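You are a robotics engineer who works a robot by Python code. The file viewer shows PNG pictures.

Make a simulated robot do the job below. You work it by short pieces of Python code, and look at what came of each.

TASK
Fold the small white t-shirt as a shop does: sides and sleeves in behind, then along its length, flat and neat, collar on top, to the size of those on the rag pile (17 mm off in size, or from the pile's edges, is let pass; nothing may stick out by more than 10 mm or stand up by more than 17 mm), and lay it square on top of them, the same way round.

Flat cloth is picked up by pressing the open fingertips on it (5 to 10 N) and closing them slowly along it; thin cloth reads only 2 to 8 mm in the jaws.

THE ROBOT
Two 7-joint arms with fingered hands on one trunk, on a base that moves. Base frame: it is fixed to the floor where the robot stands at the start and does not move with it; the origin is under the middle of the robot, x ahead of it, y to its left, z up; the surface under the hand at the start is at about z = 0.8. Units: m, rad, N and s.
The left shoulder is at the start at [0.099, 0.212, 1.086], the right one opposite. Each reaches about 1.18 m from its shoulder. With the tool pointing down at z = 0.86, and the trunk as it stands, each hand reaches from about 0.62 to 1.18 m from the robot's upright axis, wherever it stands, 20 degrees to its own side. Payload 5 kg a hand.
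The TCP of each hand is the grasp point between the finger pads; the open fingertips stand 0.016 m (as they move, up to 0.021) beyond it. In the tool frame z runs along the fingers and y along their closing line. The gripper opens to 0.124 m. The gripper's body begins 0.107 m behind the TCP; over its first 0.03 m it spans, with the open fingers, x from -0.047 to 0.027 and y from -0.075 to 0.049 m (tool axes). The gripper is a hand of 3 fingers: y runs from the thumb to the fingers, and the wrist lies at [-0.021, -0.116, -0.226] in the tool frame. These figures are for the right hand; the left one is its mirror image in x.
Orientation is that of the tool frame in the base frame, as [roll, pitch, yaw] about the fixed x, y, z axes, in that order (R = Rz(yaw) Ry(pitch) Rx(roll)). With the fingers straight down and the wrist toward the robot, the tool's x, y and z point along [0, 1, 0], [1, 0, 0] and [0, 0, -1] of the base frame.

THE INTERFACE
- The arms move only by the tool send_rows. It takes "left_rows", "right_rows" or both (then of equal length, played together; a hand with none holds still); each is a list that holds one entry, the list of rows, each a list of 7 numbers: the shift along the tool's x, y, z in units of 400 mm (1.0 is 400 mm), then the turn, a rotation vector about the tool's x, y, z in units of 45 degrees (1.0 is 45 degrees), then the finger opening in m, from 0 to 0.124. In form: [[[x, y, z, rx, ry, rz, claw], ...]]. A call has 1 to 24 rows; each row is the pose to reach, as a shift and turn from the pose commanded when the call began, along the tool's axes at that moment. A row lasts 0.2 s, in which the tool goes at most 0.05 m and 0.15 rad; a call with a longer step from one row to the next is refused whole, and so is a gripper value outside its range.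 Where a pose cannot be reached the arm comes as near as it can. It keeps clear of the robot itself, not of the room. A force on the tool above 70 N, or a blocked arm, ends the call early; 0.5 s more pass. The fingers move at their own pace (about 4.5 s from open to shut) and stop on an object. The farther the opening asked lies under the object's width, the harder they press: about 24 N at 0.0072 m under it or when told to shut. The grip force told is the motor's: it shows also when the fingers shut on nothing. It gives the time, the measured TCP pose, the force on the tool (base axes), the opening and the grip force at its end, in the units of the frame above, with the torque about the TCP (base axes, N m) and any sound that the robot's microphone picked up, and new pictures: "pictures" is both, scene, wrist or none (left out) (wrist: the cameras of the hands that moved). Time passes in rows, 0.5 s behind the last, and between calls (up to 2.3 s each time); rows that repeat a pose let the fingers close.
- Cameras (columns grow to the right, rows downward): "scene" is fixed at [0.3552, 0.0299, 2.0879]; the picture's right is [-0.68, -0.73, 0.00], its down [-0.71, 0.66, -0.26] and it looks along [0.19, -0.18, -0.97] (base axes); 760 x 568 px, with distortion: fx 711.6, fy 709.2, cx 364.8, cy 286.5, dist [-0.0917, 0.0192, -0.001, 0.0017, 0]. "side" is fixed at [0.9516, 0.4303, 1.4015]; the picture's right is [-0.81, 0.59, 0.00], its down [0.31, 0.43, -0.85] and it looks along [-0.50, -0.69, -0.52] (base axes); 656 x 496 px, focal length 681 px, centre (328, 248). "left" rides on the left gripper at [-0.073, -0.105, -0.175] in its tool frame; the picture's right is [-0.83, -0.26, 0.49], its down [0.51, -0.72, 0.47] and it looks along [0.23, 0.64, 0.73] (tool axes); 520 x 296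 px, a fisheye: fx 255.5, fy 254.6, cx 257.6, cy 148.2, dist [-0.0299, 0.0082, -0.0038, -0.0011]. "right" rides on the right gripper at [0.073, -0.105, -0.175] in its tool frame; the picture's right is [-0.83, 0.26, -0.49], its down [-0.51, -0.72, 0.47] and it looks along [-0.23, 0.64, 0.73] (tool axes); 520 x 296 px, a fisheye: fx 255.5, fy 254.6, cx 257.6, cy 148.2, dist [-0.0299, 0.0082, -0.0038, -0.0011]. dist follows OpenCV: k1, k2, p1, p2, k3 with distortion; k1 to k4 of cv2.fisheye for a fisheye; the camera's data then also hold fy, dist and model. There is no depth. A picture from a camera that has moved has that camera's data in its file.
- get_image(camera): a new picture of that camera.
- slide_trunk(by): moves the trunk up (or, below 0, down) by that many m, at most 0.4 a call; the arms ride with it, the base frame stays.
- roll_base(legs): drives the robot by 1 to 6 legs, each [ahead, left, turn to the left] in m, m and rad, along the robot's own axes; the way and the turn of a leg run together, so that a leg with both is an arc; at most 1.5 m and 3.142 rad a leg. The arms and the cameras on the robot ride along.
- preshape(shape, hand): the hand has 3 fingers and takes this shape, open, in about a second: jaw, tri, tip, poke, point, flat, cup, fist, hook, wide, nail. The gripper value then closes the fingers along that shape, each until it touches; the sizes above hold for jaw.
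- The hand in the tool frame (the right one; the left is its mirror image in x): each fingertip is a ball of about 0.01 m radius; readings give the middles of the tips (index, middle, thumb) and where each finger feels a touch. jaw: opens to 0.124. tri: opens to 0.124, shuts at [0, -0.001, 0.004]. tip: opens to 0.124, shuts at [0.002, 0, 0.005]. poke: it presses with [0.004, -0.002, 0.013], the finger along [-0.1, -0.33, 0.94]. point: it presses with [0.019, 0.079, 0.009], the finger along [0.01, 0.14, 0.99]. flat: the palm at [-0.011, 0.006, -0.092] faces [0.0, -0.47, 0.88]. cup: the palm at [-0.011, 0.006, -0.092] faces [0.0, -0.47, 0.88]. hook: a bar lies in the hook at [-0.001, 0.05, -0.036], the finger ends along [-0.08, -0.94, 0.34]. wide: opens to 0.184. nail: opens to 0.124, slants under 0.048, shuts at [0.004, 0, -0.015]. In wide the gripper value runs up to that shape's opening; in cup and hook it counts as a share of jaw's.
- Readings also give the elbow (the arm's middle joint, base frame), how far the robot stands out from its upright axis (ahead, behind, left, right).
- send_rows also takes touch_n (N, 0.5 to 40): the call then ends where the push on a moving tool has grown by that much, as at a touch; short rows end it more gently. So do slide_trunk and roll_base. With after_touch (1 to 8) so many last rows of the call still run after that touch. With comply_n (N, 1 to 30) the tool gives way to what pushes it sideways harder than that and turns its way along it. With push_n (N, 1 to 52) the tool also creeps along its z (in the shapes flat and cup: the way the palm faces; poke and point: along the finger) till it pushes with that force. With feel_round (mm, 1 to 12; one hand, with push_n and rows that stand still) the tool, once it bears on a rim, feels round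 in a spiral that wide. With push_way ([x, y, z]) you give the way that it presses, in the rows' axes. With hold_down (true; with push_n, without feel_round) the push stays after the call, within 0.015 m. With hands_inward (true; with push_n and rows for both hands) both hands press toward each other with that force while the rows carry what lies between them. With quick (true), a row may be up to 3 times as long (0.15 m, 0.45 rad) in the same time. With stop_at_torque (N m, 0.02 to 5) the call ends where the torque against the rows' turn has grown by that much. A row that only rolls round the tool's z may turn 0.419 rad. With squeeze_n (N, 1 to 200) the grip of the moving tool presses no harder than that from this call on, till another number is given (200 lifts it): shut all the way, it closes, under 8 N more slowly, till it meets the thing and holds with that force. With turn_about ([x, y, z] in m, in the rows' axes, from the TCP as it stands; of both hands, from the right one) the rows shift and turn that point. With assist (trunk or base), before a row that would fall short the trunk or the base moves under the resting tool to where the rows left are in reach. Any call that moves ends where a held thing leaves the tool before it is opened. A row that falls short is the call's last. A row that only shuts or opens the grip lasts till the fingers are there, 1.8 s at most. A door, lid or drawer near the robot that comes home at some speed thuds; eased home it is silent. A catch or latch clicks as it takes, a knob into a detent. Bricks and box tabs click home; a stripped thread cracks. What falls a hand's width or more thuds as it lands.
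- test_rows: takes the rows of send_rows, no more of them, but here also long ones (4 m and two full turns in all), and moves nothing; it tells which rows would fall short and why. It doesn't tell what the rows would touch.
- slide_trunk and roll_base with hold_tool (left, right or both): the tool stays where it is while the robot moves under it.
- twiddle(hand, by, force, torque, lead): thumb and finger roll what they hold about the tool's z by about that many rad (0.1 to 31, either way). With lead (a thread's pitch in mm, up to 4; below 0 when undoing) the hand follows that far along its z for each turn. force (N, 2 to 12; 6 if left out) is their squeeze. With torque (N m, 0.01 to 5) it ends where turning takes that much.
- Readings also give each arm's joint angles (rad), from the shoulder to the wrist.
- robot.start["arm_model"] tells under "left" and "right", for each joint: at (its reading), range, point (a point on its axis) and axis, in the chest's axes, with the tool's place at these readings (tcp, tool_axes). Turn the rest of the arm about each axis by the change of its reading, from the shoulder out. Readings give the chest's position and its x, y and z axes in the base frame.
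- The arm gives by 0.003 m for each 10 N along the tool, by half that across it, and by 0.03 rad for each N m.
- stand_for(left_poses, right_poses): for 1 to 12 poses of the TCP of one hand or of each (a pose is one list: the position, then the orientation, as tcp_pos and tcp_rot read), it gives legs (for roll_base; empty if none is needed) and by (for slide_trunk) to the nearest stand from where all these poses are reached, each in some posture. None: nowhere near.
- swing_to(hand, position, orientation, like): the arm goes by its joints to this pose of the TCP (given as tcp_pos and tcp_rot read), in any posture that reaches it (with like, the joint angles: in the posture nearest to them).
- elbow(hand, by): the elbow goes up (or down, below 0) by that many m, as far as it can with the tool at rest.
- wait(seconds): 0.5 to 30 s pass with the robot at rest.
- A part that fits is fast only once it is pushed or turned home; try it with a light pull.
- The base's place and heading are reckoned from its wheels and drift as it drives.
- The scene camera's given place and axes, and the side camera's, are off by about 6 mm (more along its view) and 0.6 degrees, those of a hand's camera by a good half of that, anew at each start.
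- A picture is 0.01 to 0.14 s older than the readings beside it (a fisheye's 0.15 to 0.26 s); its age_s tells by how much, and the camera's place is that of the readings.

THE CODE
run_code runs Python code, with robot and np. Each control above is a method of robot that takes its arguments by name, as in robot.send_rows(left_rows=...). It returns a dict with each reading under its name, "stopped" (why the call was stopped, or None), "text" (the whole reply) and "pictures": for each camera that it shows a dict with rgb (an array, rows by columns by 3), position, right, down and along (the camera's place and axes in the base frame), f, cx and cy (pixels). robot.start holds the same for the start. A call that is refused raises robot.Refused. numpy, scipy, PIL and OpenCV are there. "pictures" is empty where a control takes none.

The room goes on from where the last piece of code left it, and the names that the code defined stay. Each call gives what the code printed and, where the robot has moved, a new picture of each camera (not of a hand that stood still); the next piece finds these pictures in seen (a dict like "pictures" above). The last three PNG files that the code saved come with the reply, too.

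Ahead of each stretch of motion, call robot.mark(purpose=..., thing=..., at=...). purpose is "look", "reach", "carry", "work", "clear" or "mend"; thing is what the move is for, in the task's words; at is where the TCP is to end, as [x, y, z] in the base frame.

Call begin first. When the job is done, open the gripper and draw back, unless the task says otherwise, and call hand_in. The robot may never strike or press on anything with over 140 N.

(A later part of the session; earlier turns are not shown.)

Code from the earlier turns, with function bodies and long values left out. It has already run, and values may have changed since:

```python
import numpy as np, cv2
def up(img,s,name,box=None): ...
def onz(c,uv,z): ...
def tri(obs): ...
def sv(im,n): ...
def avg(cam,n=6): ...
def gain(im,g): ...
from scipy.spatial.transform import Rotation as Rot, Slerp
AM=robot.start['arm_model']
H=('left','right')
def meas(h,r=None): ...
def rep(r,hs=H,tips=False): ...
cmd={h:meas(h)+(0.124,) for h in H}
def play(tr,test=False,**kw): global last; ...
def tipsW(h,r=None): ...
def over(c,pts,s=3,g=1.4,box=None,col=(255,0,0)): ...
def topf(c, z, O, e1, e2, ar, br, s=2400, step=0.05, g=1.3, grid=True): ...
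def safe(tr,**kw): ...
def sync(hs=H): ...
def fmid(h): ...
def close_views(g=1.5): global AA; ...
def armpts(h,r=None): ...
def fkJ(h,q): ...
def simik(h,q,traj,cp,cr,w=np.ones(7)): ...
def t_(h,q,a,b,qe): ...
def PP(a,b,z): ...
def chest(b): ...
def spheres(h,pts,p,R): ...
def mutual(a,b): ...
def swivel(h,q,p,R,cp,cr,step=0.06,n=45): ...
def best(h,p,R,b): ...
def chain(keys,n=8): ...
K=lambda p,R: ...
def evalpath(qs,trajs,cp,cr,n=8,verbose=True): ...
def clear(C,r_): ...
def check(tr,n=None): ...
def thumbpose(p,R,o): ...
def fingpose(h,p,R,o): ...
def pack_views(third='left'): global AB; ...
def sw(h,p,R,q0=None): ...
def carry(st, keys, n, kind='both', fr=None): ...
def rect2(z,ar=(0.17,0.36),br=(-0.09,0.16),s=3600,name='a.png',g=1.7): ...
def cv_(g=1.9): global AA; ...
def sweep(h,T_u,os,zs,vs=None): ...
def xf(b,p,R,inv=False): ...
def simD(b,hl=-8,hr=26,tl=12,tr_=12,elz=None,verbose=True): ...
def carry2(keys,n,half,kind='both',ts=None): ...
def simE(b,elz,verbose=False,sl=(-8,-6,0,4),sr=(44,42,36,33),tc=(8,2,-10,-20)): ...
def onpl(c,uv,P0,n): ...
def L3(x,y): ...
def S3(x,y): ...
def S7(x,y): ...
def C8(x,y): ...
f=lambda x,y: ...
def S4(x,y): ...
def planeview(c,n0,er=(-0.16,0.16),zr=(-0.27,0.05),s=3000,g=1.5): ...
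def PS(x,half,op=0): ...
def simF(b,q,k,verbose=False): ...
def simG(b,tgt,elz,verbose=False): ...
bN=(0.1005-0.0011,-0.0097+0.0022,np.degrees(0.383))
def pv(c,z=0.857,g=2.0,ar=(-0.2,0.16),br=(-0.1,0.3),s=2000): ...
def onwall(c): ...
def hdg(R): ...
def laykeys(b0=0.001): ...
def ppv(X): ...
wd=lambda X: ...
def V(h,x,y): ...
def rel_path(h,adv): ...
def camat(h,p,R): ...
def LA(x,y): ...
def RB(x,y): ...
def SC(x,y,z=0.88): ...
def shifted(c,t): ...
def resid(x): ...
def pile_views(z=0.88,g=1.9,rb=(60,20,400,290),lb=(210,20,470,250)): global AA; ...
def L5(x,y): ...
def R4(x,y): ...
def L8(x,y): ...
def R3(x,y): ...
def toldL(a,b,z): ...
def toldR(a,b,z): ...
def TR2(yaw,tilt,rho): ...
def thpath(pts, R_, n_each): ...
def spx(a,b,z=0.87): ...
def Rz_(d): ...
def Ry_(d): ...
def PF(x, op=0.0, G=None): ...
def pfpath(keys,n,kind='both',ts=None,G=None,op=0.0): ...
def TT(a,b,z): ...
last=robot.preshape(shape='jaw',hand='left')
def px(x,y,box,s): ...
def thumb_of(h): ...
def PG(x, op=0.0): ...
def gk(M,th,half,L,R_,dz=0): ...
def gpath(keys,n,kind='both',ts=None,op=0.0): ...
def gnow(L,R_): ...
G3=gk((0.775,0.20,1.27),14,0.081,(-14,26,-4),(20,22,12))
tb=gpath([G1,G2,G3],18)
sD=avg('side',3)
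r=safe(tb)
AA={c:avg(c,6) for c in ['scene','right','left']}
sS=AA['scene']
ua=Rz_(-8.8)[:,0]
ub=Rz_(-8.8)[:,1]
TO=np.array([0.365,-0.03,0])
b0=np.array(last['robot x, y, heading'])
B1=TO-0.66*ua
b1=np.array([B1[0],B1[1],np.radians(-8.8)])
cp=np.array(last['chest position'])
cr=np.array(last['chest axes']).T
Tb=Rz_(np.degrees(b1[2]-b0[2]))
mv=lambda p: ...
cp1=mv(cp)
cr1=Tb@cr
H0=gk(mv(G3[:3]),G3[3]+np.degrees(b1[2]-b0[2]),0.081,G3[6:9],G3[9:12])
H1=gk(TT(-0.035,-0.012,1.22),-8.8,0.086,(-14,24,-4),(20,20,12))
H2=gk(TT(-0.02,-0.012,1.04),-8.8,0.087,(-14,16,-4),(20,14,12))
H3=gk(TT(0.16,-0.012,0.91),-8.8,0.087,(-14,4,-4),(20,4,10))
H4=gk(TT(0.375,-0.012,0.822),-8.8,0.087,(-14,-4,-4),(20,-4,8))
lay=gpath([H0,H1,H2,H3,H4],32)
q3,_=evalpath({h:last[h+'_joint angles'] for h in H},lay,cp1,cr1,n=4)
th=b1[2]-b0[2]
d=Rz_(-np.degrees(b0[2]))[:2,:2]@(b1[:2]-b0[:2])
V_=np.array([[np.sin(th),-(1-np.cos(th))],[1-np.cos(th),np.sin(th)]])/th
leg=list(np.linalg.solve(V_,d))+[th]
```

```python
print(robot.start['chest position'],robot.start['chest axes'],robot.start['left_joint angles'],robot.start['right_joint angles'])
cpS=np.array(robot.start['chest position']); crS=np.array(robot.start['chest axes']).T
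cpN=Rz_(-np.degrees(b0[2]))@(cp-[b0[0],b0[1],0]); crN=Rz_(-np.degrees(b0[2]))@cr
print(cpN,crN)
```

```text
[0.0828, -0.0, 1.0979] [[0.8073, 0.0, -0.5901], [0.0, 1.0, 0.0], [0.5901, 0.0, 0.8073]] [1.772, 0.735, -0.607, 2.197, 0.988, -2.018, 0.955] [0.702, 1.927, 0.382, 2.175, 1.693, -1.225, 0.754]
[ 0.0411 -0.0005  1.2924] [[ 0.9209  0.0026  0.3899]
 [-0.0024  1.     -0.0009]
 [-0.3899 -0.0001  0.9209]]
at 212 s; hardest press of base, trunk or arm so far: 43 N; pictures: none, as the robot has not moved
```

```python
def chestat(b,s):
    # s: trunk slide from the start height
    w=s/0.2; p=cpS+(cpN-cpS)*w; ang=36.16+(22.95-36.16)*w
    return Rz_(np.degrees(b[2]))@p+[b[0],b[1],0], Rz_(np.degrees(b[2]))@Ry_(ang)
B1=TO-0.69*ua; b1=np.array([B1[0],B1[1],np.radians(-8.8)])
Tb=Rz_(np.degrees(b1[2]-b0[2])); mv=lambda p: Tb@(np.array(p)-[b0[0],b0[1],0])+[b1[0],b1[1],0]
H0=gk(mv(G3[:3]),G3[3]+np.degrees(b1[2]-b0[2]),0.081,G3[6:9],G3[9:12])
H1=gk(TT(-0.04,-0.012,1.20),-8.8,0.086,(-14,22,-4),(20,20,12))
H2=gk(TT(-0.04,-0.012,1.05),-8.8,0.086,(-14,22,-4),(20,20,12))
H3=gk(TT(0.15,-0.012,0.93),-8.8,0.087,(-14,6,-4),(20,6,10))
H4=gk(TT(0.375,-0.012,0.822),-8.8,0.087,(-14,-4,-4),(20,-4,8))
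q={h:last[h+'_joint angles'] for h in H}
q,_=evalpath(q,gpath([H0,H1],6),*chestat(b1,0.2),n=6)
for s in (0.15,0.1,0.05):
    Hs=list(H1); Hs[2]=1.0+s; q,_=evalpath(q,gpath([Hs,Hs],2),*chestat(b1,s),n=2)
q,_=evalpath(q,gpath([H2,H3,H4],24),*chestat(b1,0.05),n=4); print(q)
th=b1[2]-b0[2]; d=Rz_(-np.degrees(b0[2]))[:2,:2]@(b1[:2]-b0[:2])
V_=np.array([[np.sin(th),-(1-np.cos(th))],[1-np.cos(th),np.sin(th)]])/th
leg=[float(x) for x in list(np.linalg.solve(V_,d))+[th]]; print(b1,leg)
```

```text
Lpanel Lwall Ltab Rwall Rtab mutual mgL mgR errL errR
0 [ 0.23   0.613  0.244  0.627  0.481  0.108  0.149  0.212 -0.    -0.001] [0.13 0.36 0.97] [-0.1  -0.58  1.32]
   Lpanel Lwall Ltab Rwall Rtab mutual mgL mgR errL errR
0 [ 0.232  0.668  0.226  0.662  0.432  0.114  0.129  0.185 -0.001 -0.001] [0.14 0.35 0.92] [-0.09 -0.59  1.26]
   Lpanel Lwall Ltab Rwall Rtab mutual mgL mgR errL errR
0 [ 0.235  0.668  0.202  0.662  0.383  0.114  0.109  0.162 -0.001 -0.001] [0.14 0.35 0.87] [-0.09 -0.59  1.21]
   Lpanel Lwall Ltab Rwall Rtab mutual mgL mgR errL errR
0 [ 0.237  0.668  0.186  0.662  0.334  0.114  0.088  0.138 -0.001 -0.001] [0.15 0.35 0.81] [-0.08 -0.59  1.15]
   Lpanel Lwall Ltab Rwall Rtab mutual mgL mgR errL errR
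0 [ 0.236  0.622  0.185  0.617  0.299  0.111  0.101  0.163 -0.    -0.   ] [0.15 0.35 0.81] [-0.06 -0.58  1.15]
1 [ 0.237  0.552  0.155  0.547  0.259  0.105  0.167  0.308 -0.001 -0.001] [0.15 0.34 0.82] [-0.02 -0.56  1.14]
2 [ 0.244  0.466  0.118  0.462  0.216  0.097  0.256  0.532 -0.001 -0.001] [0.17 0.32 0.83] [ 0.04 -0.52  1.13]
3 [ 0.261  0.373  0.088  0.368  0.174  0.089  0.368  0.825 -0.001 -0.001] [0.2  0.29 0.87] [ 0.09 -0.47  1.11]
4 [ 0.289  0.287  0.083  0.282  0.139  0.082  0.502  0.86  -0.002 -0.002] [0.23 0.25 0.92] [ 0.15 -0.39  1.09]
5 [ 0.326  0.226  0.094  0.221  0.115  0.078  0.448  0.518 -0.002 -0.   ] [0.26 0.21 0.99] [ 0.19 -0.29  1.08]
{'left': array([ 1.7696,  0.0461, -0.4356,  0.6475,  0.5048, -1.2104, -0.0047]), 'right': array([ 2.0229,  0.233 , -1.4706,  0.5533,  1.6137, -0.9378, -0.0485])}
[-0.3169  0.0756 -0.1536] [-0.40991241576993465, 0.13397439688653917, -0.535588974175501]
at 212 s; hardest press of base, trunk or arm so far: 43 N; pictures: none, as the robot has not moved
```

```python
for n,uv in [('desk leg',(535,203)),('cabinet',(520,172)),('cabinet far',(415,115)),('right edge',(655,250)),('right edge low',(655,400)),('bin',(338,150))]: print(n,onz(sD,uv,0.0))
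for uv in [(759,567),(759,300),(600,567),(400,567)]: print(uv,onz(sS,uv,0.0))
print(last['stands out'])
```

```text
desk leg [-1.3385 -1.1851 -0.    ]
cabinet [-1.5324 -1.4358  0.    ]
cabinet far [-1.6383 -2.2987  0.    ]
right edge [-1.4065 -0.6528  0.    ]
right edge low [-0.6552 -0.1851  0.    ]
bin [-0.9826 -2.1567  0.    ]
(759, 567) [-0.6062 -0.6079  0.    ]
(759, 300) [-0.0969 -1.2163  0.    ]
(600, 567) [-0.2823 -0.2777  0.    ]
(400, 567) [0.1044 0.1296 0.    ]
[0.76, 0.26, 0.39, 0.69]
at 212 s; hardest press of base, trunk or arm so far: 43 N; pictures: none, as the robot has not moved
```

```python
robot.mark(purpose='mend',thing='small white t-shirt',at=list(map(float,PG(H0)['left'][0])))
pre={h:meas(h) for h in H}
last=robot.roll_base(legs=[leg])
rep(last); print(last['robot x, y, heading'],last['chest position'])
bb=np.array(last['robot x, y, heading']); Tb=Rz_(np.degrees(bb[2]-b0[2]))
for h in H:
    cmd[h]=(Tb@(cmd[h][0]-[b0[0],b0[1],0])+[bb[0],bb[1],0],Tb@cmd[h][1],0.0); print(h,cmd[h][0]-meas(h)[0],Rot.from_matrix(cmd[h][1].T@meas(h)[1]).magnitude())
```

```text
t 215.4 stopped None
  left [ 0.3887 -0.0178  1.2701] yaw -29.7 z [ 0.343 -0.281 -0.896] F [0.4, 0.3, 0.3] op 0.0005 gf 23.6 
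  right [ 0.339  -0.1714  1.269 ] yaw -2.5 z [ 0.37   0.207 -0.906] F [0.0, -0.5, -0.4] op 0.0 gf 23.7 
   {'hardest press of base, trunk or arm so far': '43 N'}
[-0.3204, 0.0728, -0.165] [-0.2777, 0.0688, 1.2924]
left [ 0.0002 -0.0037 -0.0001] 0.0047495783945363315
right [ 0.0016 -0.0047  0.001 ] 0.006946761836639396
at 215 s; hardest press of base, trunk or arm so far: 43 N; pictures: scene, right, left, side
```

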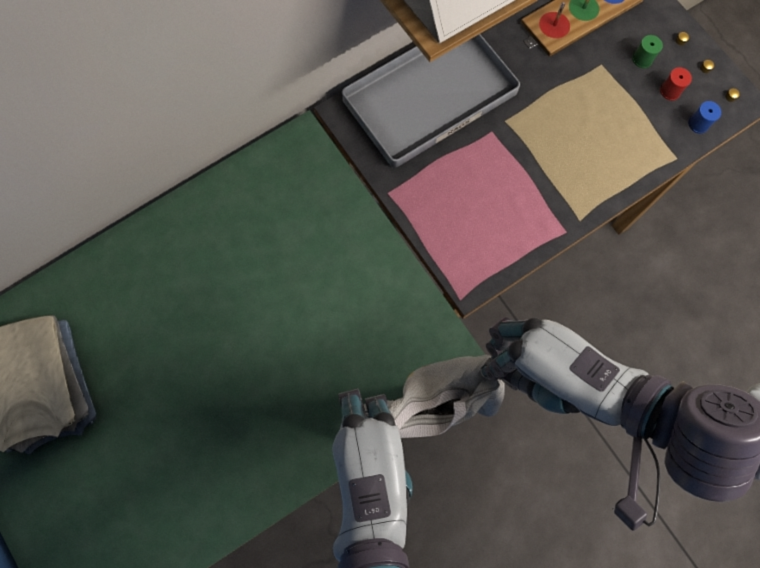

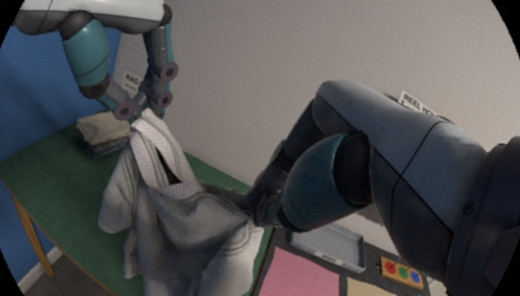

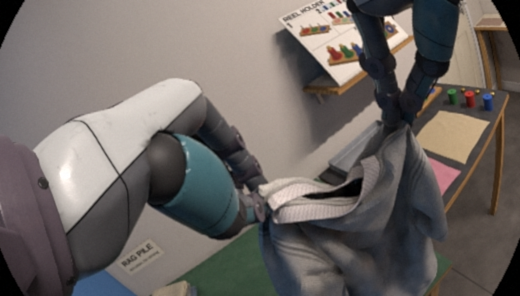

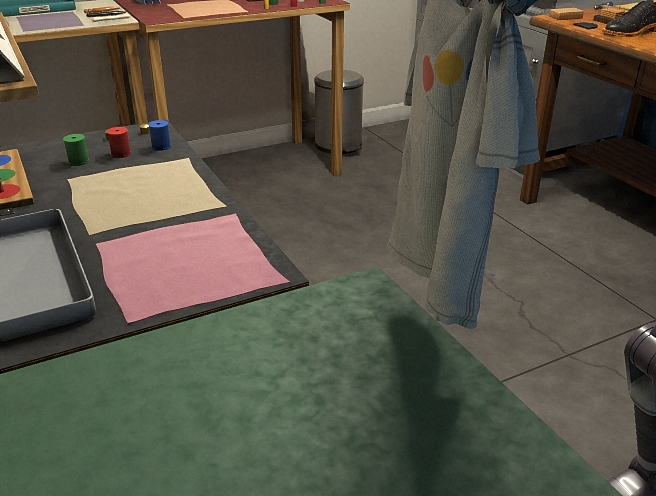

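```python
g=robot.get_image(camera='side'); print([k for k in g if k!='pictures'])
if 'left_tcp_pos' in g: print(g['left_tcp_pos'],g['right_tcp_pos'],g['robot x, y, heading'])
sD=avg('side',8); sS=avg('scene',8)
up(gain(sD['rgb'],1.6),3.5 if False else 3,'a.png',(340,0,600,360))
sv(over(sS,list(tipsW('left'))+list(tipsW('right')),s=5,g=1.8,box=(320,300,560,470)),'b.png')
for uv in [(390,247),(428,278),(430,308),(476,328)]:
    print(uv,[onz(sD,uv,z).round(3) for z in (0.83,0.86,0.89)])
```

```text
['stopped', 'text', 'taken']
(390, 247) [array([ 0.326, -0.265,  0.83 ]), array([ 0.359, -0.229,  0.86 ]), array([ 0.391, -0.192,  0.89 ])]
(428, 278) [array([ 0.337, -0.165,  0.83 ]), array([ 0.369, -0.133,  0.86 ]), array([ 0.402, -0.102,  0.89 ])]
(430, 308) [array([ 0.386, -0.108,  0.83 ]), array([ 0.416, -0.08 ,  0.86 ]), array([ 0.446, -0.051,  0.89 ])]
(476, 328) [array([ 0.367, -0.039,  0.83 ]), array([ 0.398, -0.014,  0.86 ]), array([0.428, 0.01 , 0.89 ])]
at 219 s; hardest press of base, trunk or arm so far: 43 N; pictures: a.png, b.png
```

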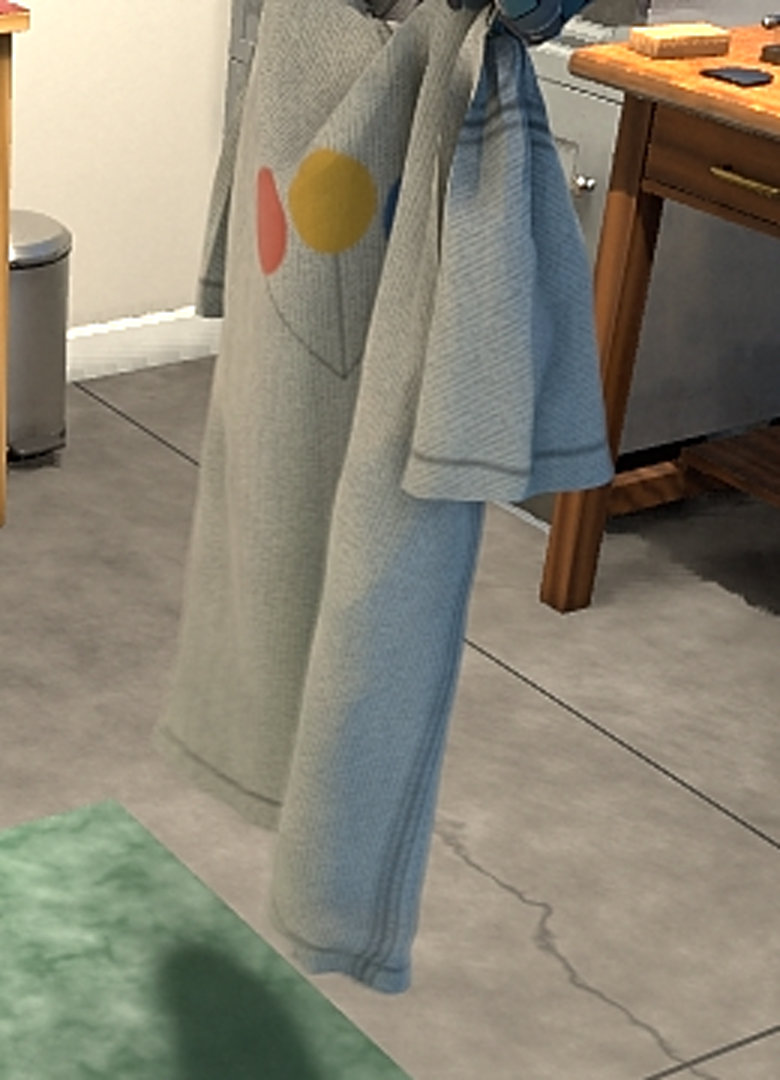

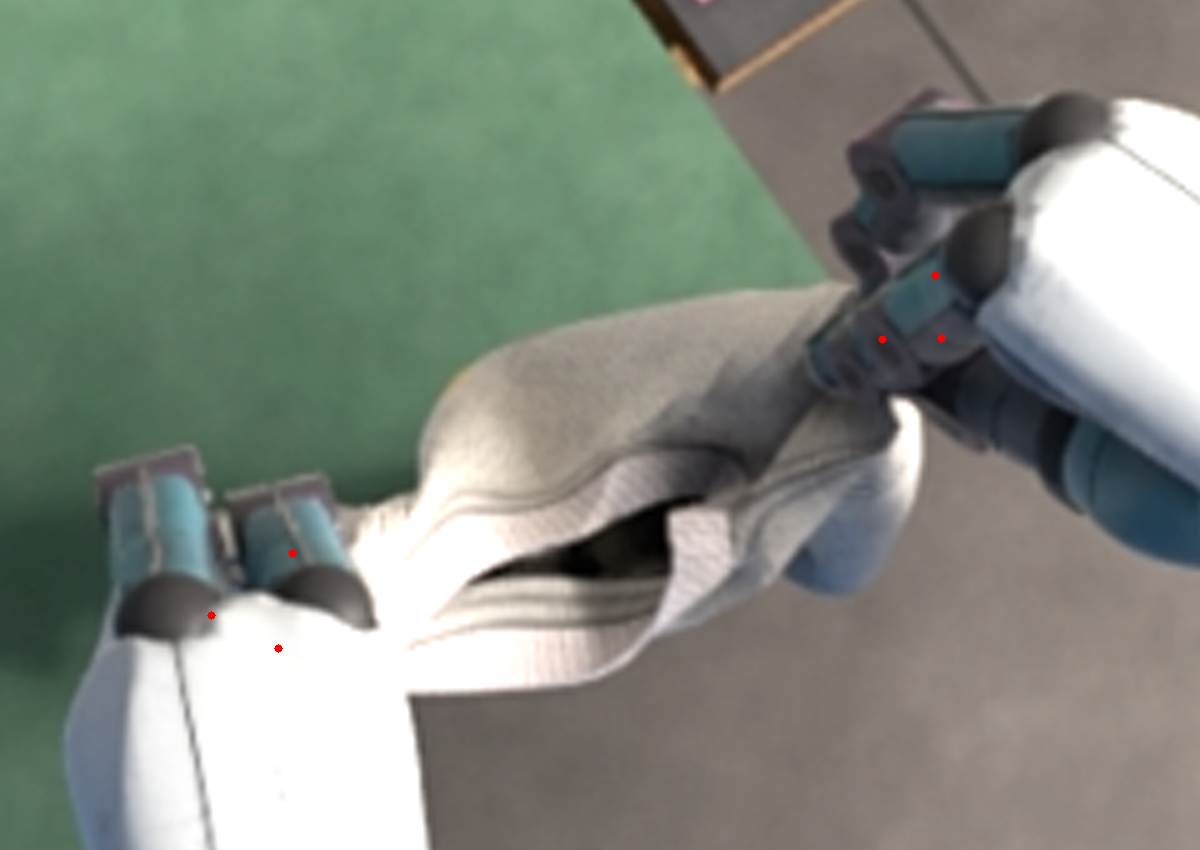

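```python
sync()
print({h:np.array(AM[h]['range']).round(2).tolist() for h in H}); print(last['left_joint angles'],last['right_joint angles'])
def ttv(X): return np.array([(X-TO)@ua,(X-TO)@ub,X[2]]).round(4)
dth=np.degrees(bb[2]-b0[2])
H0=gnow((G3[3]+G3[6]+dth,26,-4),(G3[3]+G3[9]+dth,22,12)); print(np.round(H0,3),ttv(np.array(H0[:3])))
for tl_,tr_,z in [(22,20,1.2),(10,10,1.2),(34,30,1.2),(10,10,1.15)]:
    H1=gk(TT(-0.07,-0.012,z),-8.8,0.087,(-14,tl_,-4),(20,tr_,12))
    t=gpath([H0,gk(TT(-0.06,-0.025,1.262),-11,0.085,(-14,tl_,-4),(20,tr_,12)),H1],9)
    q,_=evalpath({h:last[h+'_joint angles'] for h in H},t,*chestat(bb,0.2),n=9); print({h:q[h].round(2) for h in H})
    print(play(t,test=True)[:200])
```

```text
{'left': [[-1.15, 2.97], [-0.4, 2.57], [-2.57, 2.57], [0.03, 2.51], [-2.86, 2.86], [-2.01, 2.01], [-3.0, 3.0]], 'right': [[-1.15, 2.97], [-0.4, 2.57], [-2.57, 2.57], [0.03, 2.51], [-2.86, 2.86], [-2.01, 2.01], [-3.0, 3.0]]}
[1.311, 0.229, -0.351, 2.149, 0.508, -1.742, 0.408] [2.168, 1.072, -1.447, 2.22, 0.998, -1.073, 1.237]
[  0.364  -0.095   1.27  -17.93    0.081   0.001 -13.411  26.     -4.
  20.589  22.     12.   ] [ 0.0087 -0.064   1.2696]
   Lpanel Lwall Ltab Rwall Rtab mutual mgL mgR errL errR
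0 [ 0.229  0.624  0.245  0.641  0.487  0.107  0.023  0.153 -0.001 -0.001] [0.12 0.36 0.97] [-0.11 -0.59  1.32]
{'left': array([ 1.13,  0.33, -0.32,  2.42,  0.45, -1.91,  0.53]), 'right': array([ 2.09,  1.09, -1.48,  2.36,  0.94, -1.  ,  1.25])}
every row is in reach
left fingertips at the last pose, as now bent (base frame): [[0.32, 0.044, 1.2], [0.318, 0.067, 1.198], [0.304, 0.058, 1.195]]
right fingertips at the last pose, as now bent (bas
   Lpanel Lwall Ltab Rwall Rtab mutual mgL mgR errL errR
0 [ 0.16   0.622  0.247  0.639  0.493  0.103  0.004  0.247 -0.002 -0.002] [0.17 0.42 1.05] [-0.09 -0.58  1.33]
{'left': array([ 1.33,  0.49, -0.47,  2.3 ,  0.75, -1.95,  0.76]), 'right': array([ 2.14,  1.03, -1.49,  2.27,  1.2 , -1.06,  1.1 ])}
every row is in reach
left fingertips at the last pose, as now bent (base frame): [[0.319, 0.044, 1.196], [0.318, 0.067, 1.197], [0.303, 0.058, 1.196]]
right fingertips at the last pose, as now bent (
   Lpanel Lwall Ltab Rwall Rtab mutual mgL mgR errL errR
0 [ 0.216  0.626  0.244  0.642  0.479  0.108  0.008  0.073 -0.001 -0.002] [0.08 0.38 0.93] [-0.13 -0.6   1.3 ]
{'left': array([ 1.  ,  0.35, -0.32,  2.5 ,  0.3 , -1.68,  0.51]), 'right': array([ 2.01,  1.12, -1.48,  2.44,  0.64, -0.97,  1.42])}
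every row is in reach
left fingertips at the last pose, as now bent (base frame): [[0.319, 0.044, 1.203], [0.318, 0.067, 1.199], [0.305, 0.057, 1.194]]
right fingertips at the last pose, as now bent (
   Lpanel Lwall Ltab Rwall Rtab mutual mgL mgR errL errR
0 [ 0.147  0.622  0.247  0.639  0.444  0.103  0.004  0.223 -0.002 -0.002] [0.14 0.44 1.02] [-0.1  -0.58  1.31]
{'left': array([ 1.22,  0.53, -0.49,  2.33,  0.68, -1.86,  0.74]), 'right': array([ 2.07,  1.05, -1.53,  2.29,  1.09, -1.01,  1.14])}
every row is in reach
left fingertips at the last pose, as now bent (base frame): [[0.319, 0.044, 1.146], [0.318, 0.067, 1.147], [0.303, 0.058, 1.146]]
right fingertips at the last pose, as now bent (
at 219 s; hardest press of base, trunk or arm so far: 43 N; pictures: scene, side
```

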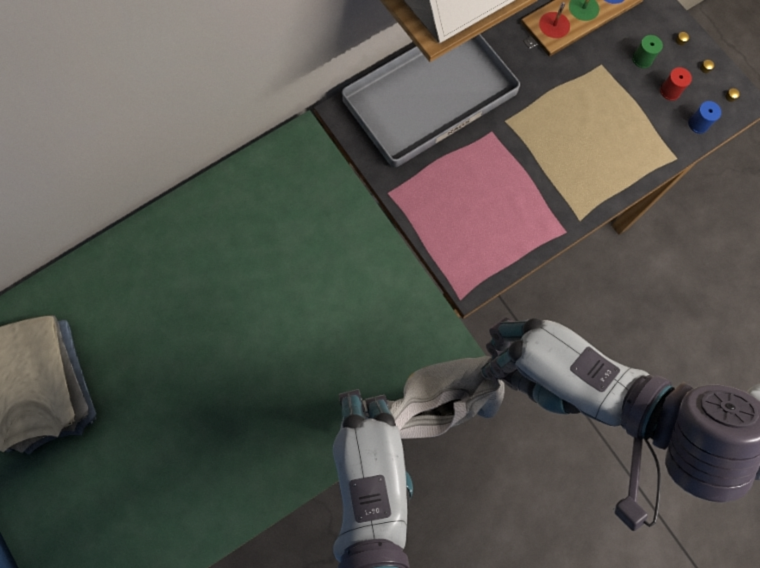

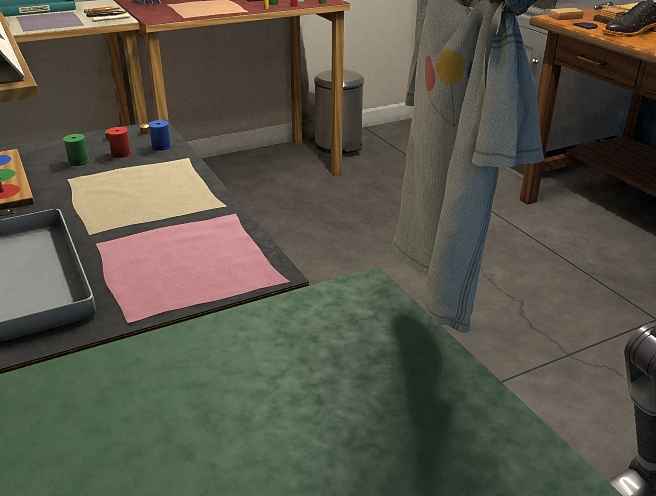

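```python
H1=gk(TT(-0.055,-0.03,1.258),-11,0.085,(-14,24,-4),(20,21,12))
H2=gk(TT(-0.065,-0.012,1.19),-8.8,0.088,(-14,22,-4),(20,20,12))
H3=gk(TT(0.01,-0.012,1.13),-8.8,0.088,(-14,18,-4),(20,16,12))
t=gpath([H0,H1,H2,H3],14)
q,rw=evalpath({h:last[h+'_joint angles'] for h in H},t,*chestat(bb,0.2),n=7)
robot.mark(purpose='mend',thing='small white t-shirt',at=list(map(float,TT(0.375,0.076,0.822))))
r=safe(t); rep(r)
last=robot.slide_trunk(by=-0.15); rep(last); print(last['chest position'],last['chest axes'],last['left_elbow'],last['right_elbow'],last['left_joint angles'],last['right_joint angles'])
for h in H: print(cmd[h][0]-meas(h)[0],Rot.from_matrix(cmd[h][1].T@meas(h)[1]).magnitude())
sync()
```

```text
Lpanel Lwall Ltab Rwall Rtab mutual mgL mgR errL errR
0 [ 0.24   0.621  0.245  0.638  0.514  0.107  0.067  0.176 -0.001 -0.001] [0.14 0.34 0.99] [-0.12 -0.59  1.33]
1 [ 0.221  0.615  0.258  0.609  0.408  0.116  0.102  0.16  -0.001 -0.001] [0.1  0.37 0.95] [-0.07 -0.57  1.29]
t 222.9 stopped None
  left [0.3876 0.0444 1.1289] yaw -21.8 z [ 0.261 -0.181 -0.948] F [0.4, 0.3, 0.1] op 0.0003 gf 23.5 
  right [ 0.3605 -0.1302  1.1301] yaw 7.3 z [ 0.239  0.252 -0.938] F [0.1, -0.3, -0.3] op 0.0 gf 24.0 
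   {"left joints allow a turn about the tool's z of": [4.014, -0.698], "right joints allow a turn about the tool's z of": [2.094, -3.84], 'hardest press of base, trunk or arm so far': '43 N'}
t 225.4 stopped None
  left [0.3873 0.0439 0.981 ] yaw -21.8 z [ 0.26  -0.184 -0.948] F [0.2, 0.5, -0.2] op 0.0003 gf 23.7 
  right [ 0.3609 -0.13    0.9809] yaw 7.6 z [ 0.238  0.251 -0.938] F [-0.6, -0.3, -0.9] op 0.0 gf 23.8 
   {'hardest press of base, trunk or arm so far': '43 N'}
[-0.2471, 0.0636, 1.1441] [[0.8195, -0.1378, -0.5562], [0.1658, 0.9862, 0.0], [0.5485, -0.0922, 0.831]] [0.1321, 0.394, 0.8051] [-0.0442, -0.5409, 0.9702] [1.258, 0.407, -0.387, 2.286, 0.461, -1.723, 0.538] [1.562, 0.874, -0.798, 2.225, 0.878, -1.237, 0.883]
[-0.0008 -0.0003  0.149 ] 0.006299011053162036
[-0.0013 -0.0004  0.1491] 0.00674473361784724
at 225 s; hardest press of base, trunk or arm so far: 43 N; pictures: scene, right, left, side
```

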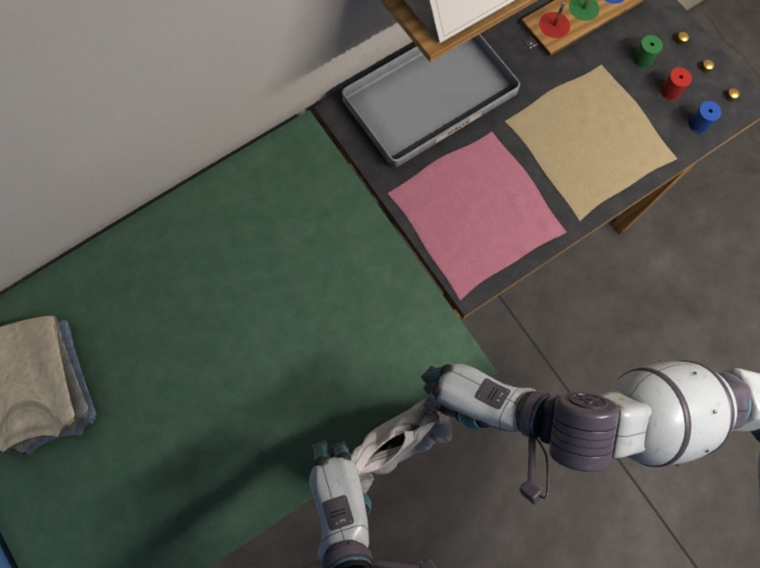

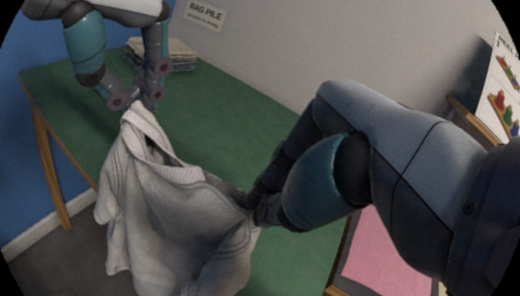

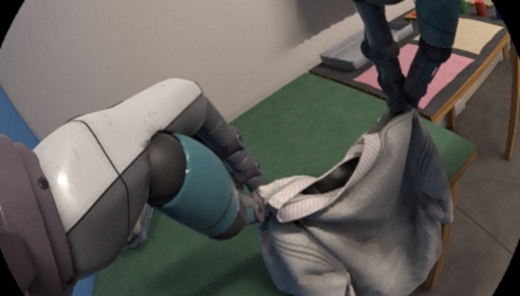

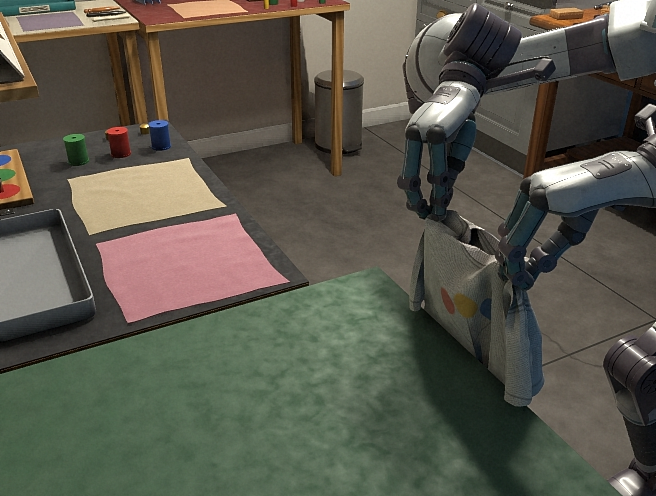

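```python
K0=gnow((-8.8-14,18,-4),(-8.8+20,16,12)); print(np.round(K0,3))
K1=gk(TT(0.17,-0.012,0.95),-8.8,0.088,(-14,8,-4),(20,8,10))
K2=gk(TT(0.345,-0.012,0.86),-8.8,0.088,(-14,0,-4),(20,0,8))
t=gpath([K0,K1,K2],18)
mn=check(t,6); assert mn[2]>0.04 and mn[5]>0.04
r=safe(t); rep(r)
def tv(c,z=0.805,g=1.5,ar=(-0.3,0.3),br=(-0.08,0.52),s=2000,step=0.05): return topf(c,z,TO,-ub,ua,ar,br,s=s,step=step,g=g)
def table_views(z=0.805,n=8,**kw):
    global AA
    AA={c:avg(c,n) for c in ['scene','side','right','left']}
    sv(tv(AA['scene'],z,**kw),'a.png'); sv(tv(AA['side'],z,**kw),'b.png')
table_views()
```

```text
[  0.374  -0.043   0.981  -8.632   0.088   0.    -14.168  18.     -4.
  19.832  16.     12.   ]
   Lpanel Lwall Ltab Rwall Rtab mutual mgL mgR errL errR
0 [ 0.195  0.517  0.147  0.513  0.222  0.107  0.258  0.321 -0.    -0.001] [0.17 0.37 0.84] [ 0.01 -0.51  0.98]
1 [ 0.219  0.376  0.107  0.371  0.176  0.095  0.352  0.644 -0.001 -0.001] [0.21 0.32 0.89] [ 0.09 -0.44  0.99]
2 [ 0.265  0.263  0.101  0.258  0.151  0.086  0.523  0.719 -0.001 -0.001] [0.25 0.26 0.95] [ 0.16 -0.34  1.01]
t 230.6 stopped None
  left [ 0.7175 -0.0089  0.8596] yaw -22.9 z [-0.027 -0.067 -0.997] F [0.1, 0.1, 0.2] op 0.0003 gf 23.9 
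  right [ 0.6903 -0.1842  0.8605] yaw 10.9 z [-0.02   0.136 -0.99 ] F [-0.1, -0.2, -0.2] op 0.0 gf 23.4 
   {"left joints allow a turn about the tool's z of": [0.873, -1.396], "right joints allow a turn about the tool's z of": [1.571, -0.698], 'hardest press of base, trunk or arm so far': '43 N'}
at 231 s; hardest press of base, trunk or arm so far: 43 N; pictures: scene, right, left, side, a.png, b.png
```

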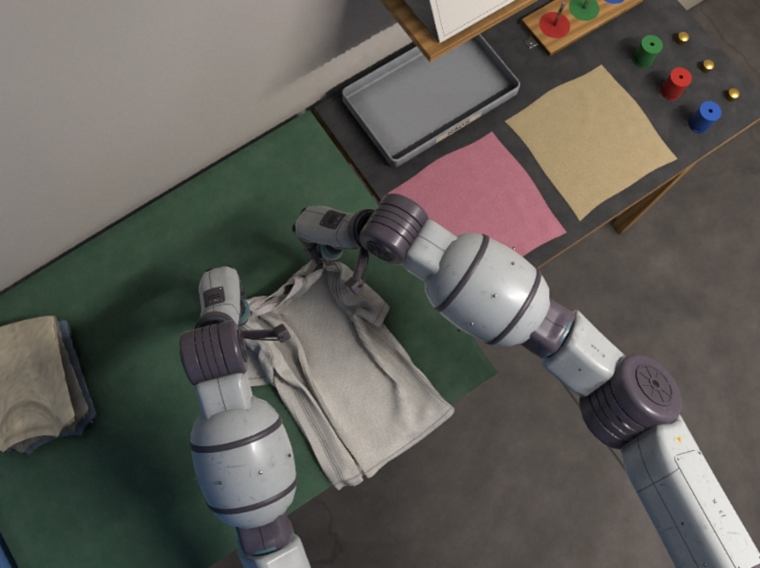

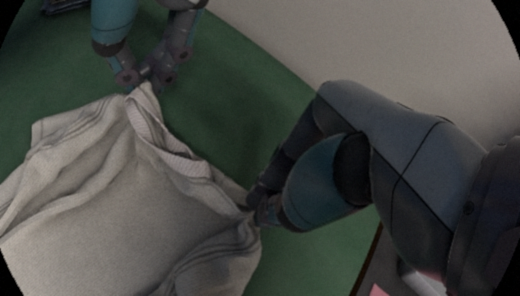

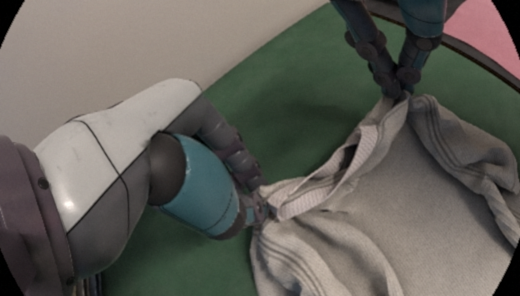

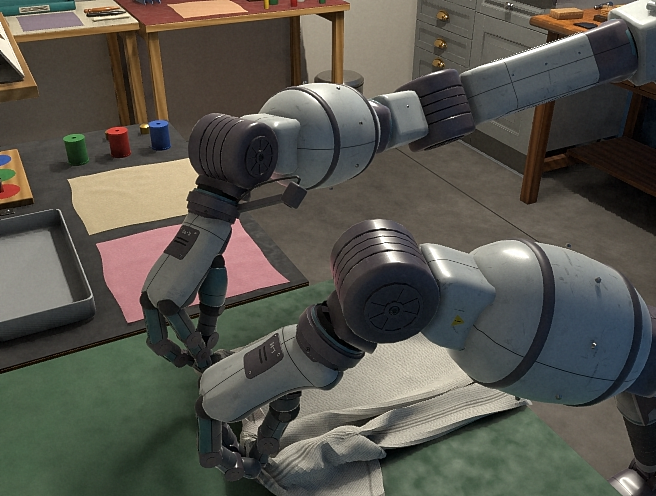

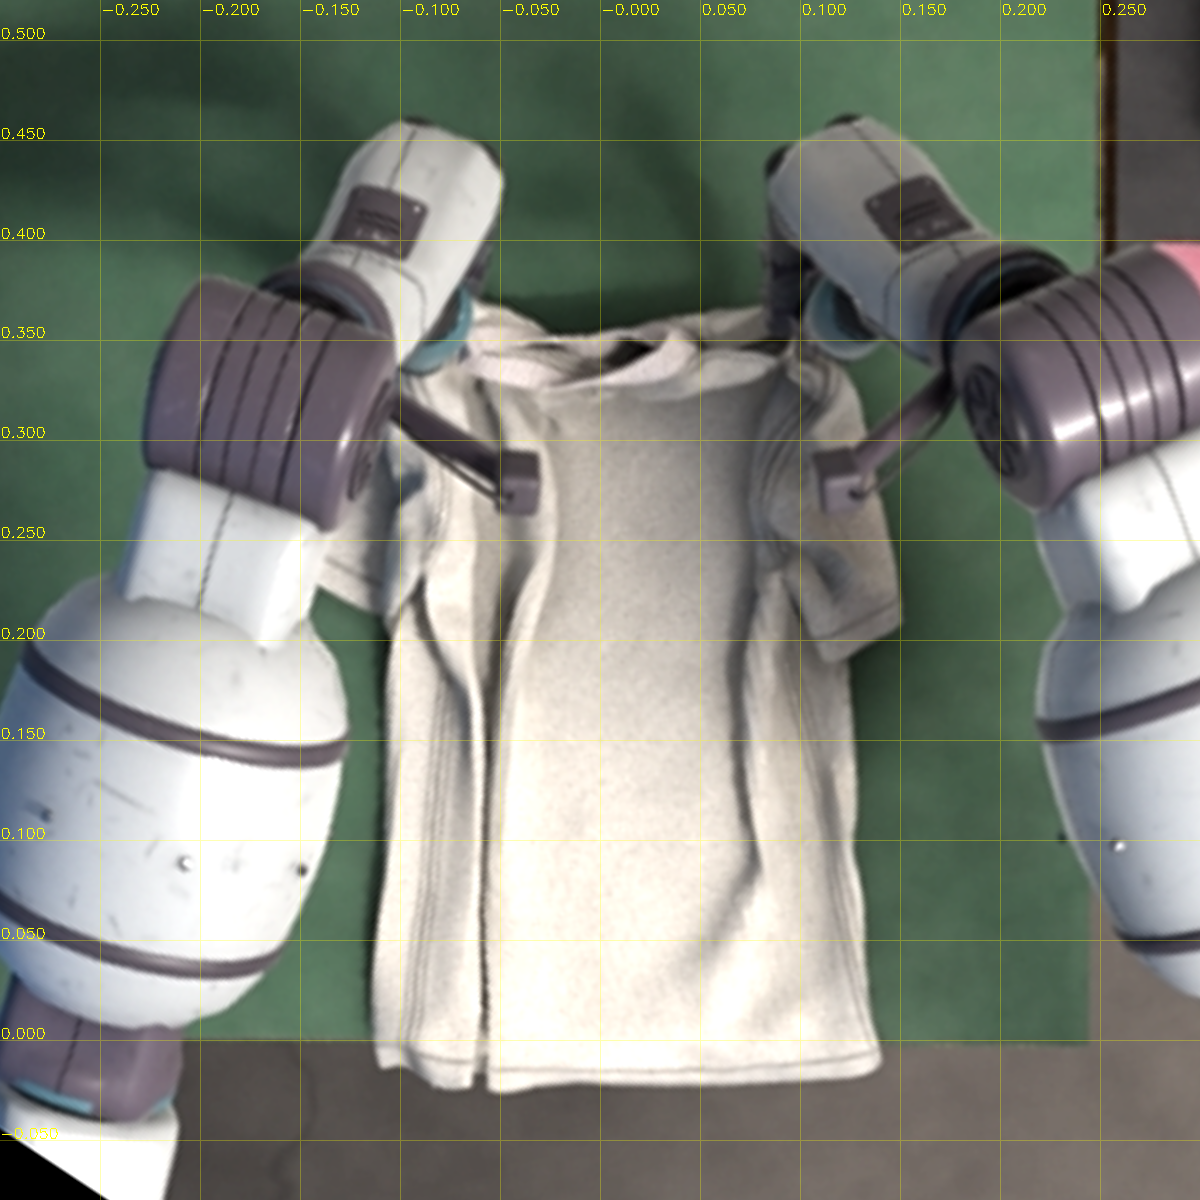

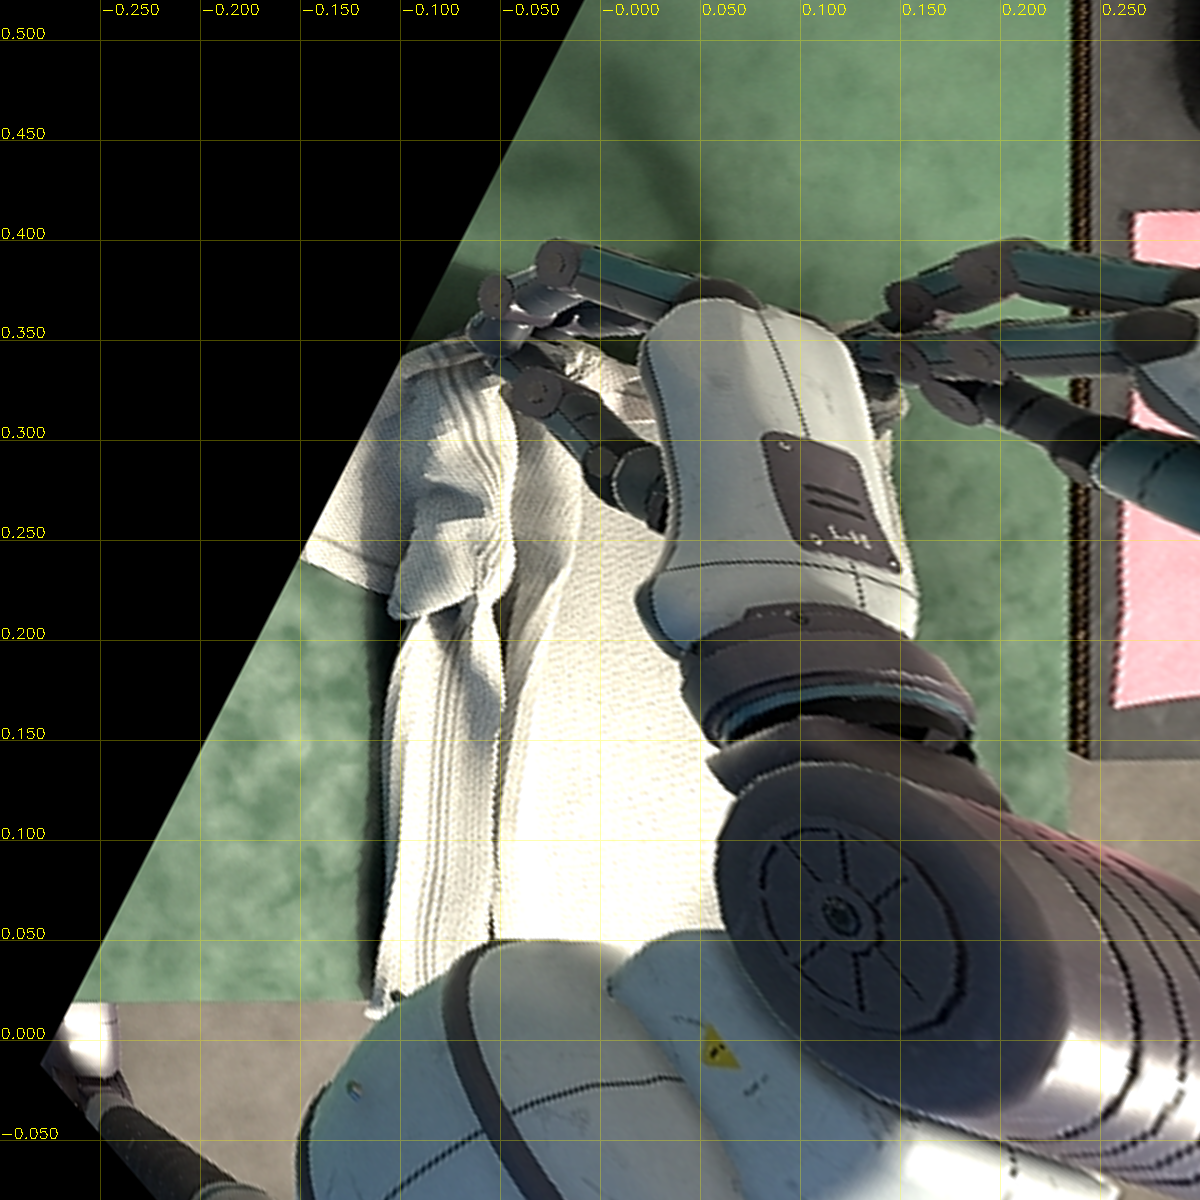

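```python
c=robot.start['pictures']['scene']
sv(topf(c,0.805,np.array([0.7,0.0,0]),np.array([0,-1.,0]),np.array([1.,0,0]),(-0.35,0.4),(-0.35,0.35),s=1600,step=0.05,g=1.5),'a.png')
up(gain(AA['right']['rgb'],1.7),3,'b.png'); up(gain(AA['left']['rgb'],1.7),3,'c.png')
```

```text
at 231 s; hardest press of base, trunk or arm so far: 43 N; pictures: a.png, b.png, c.png
```

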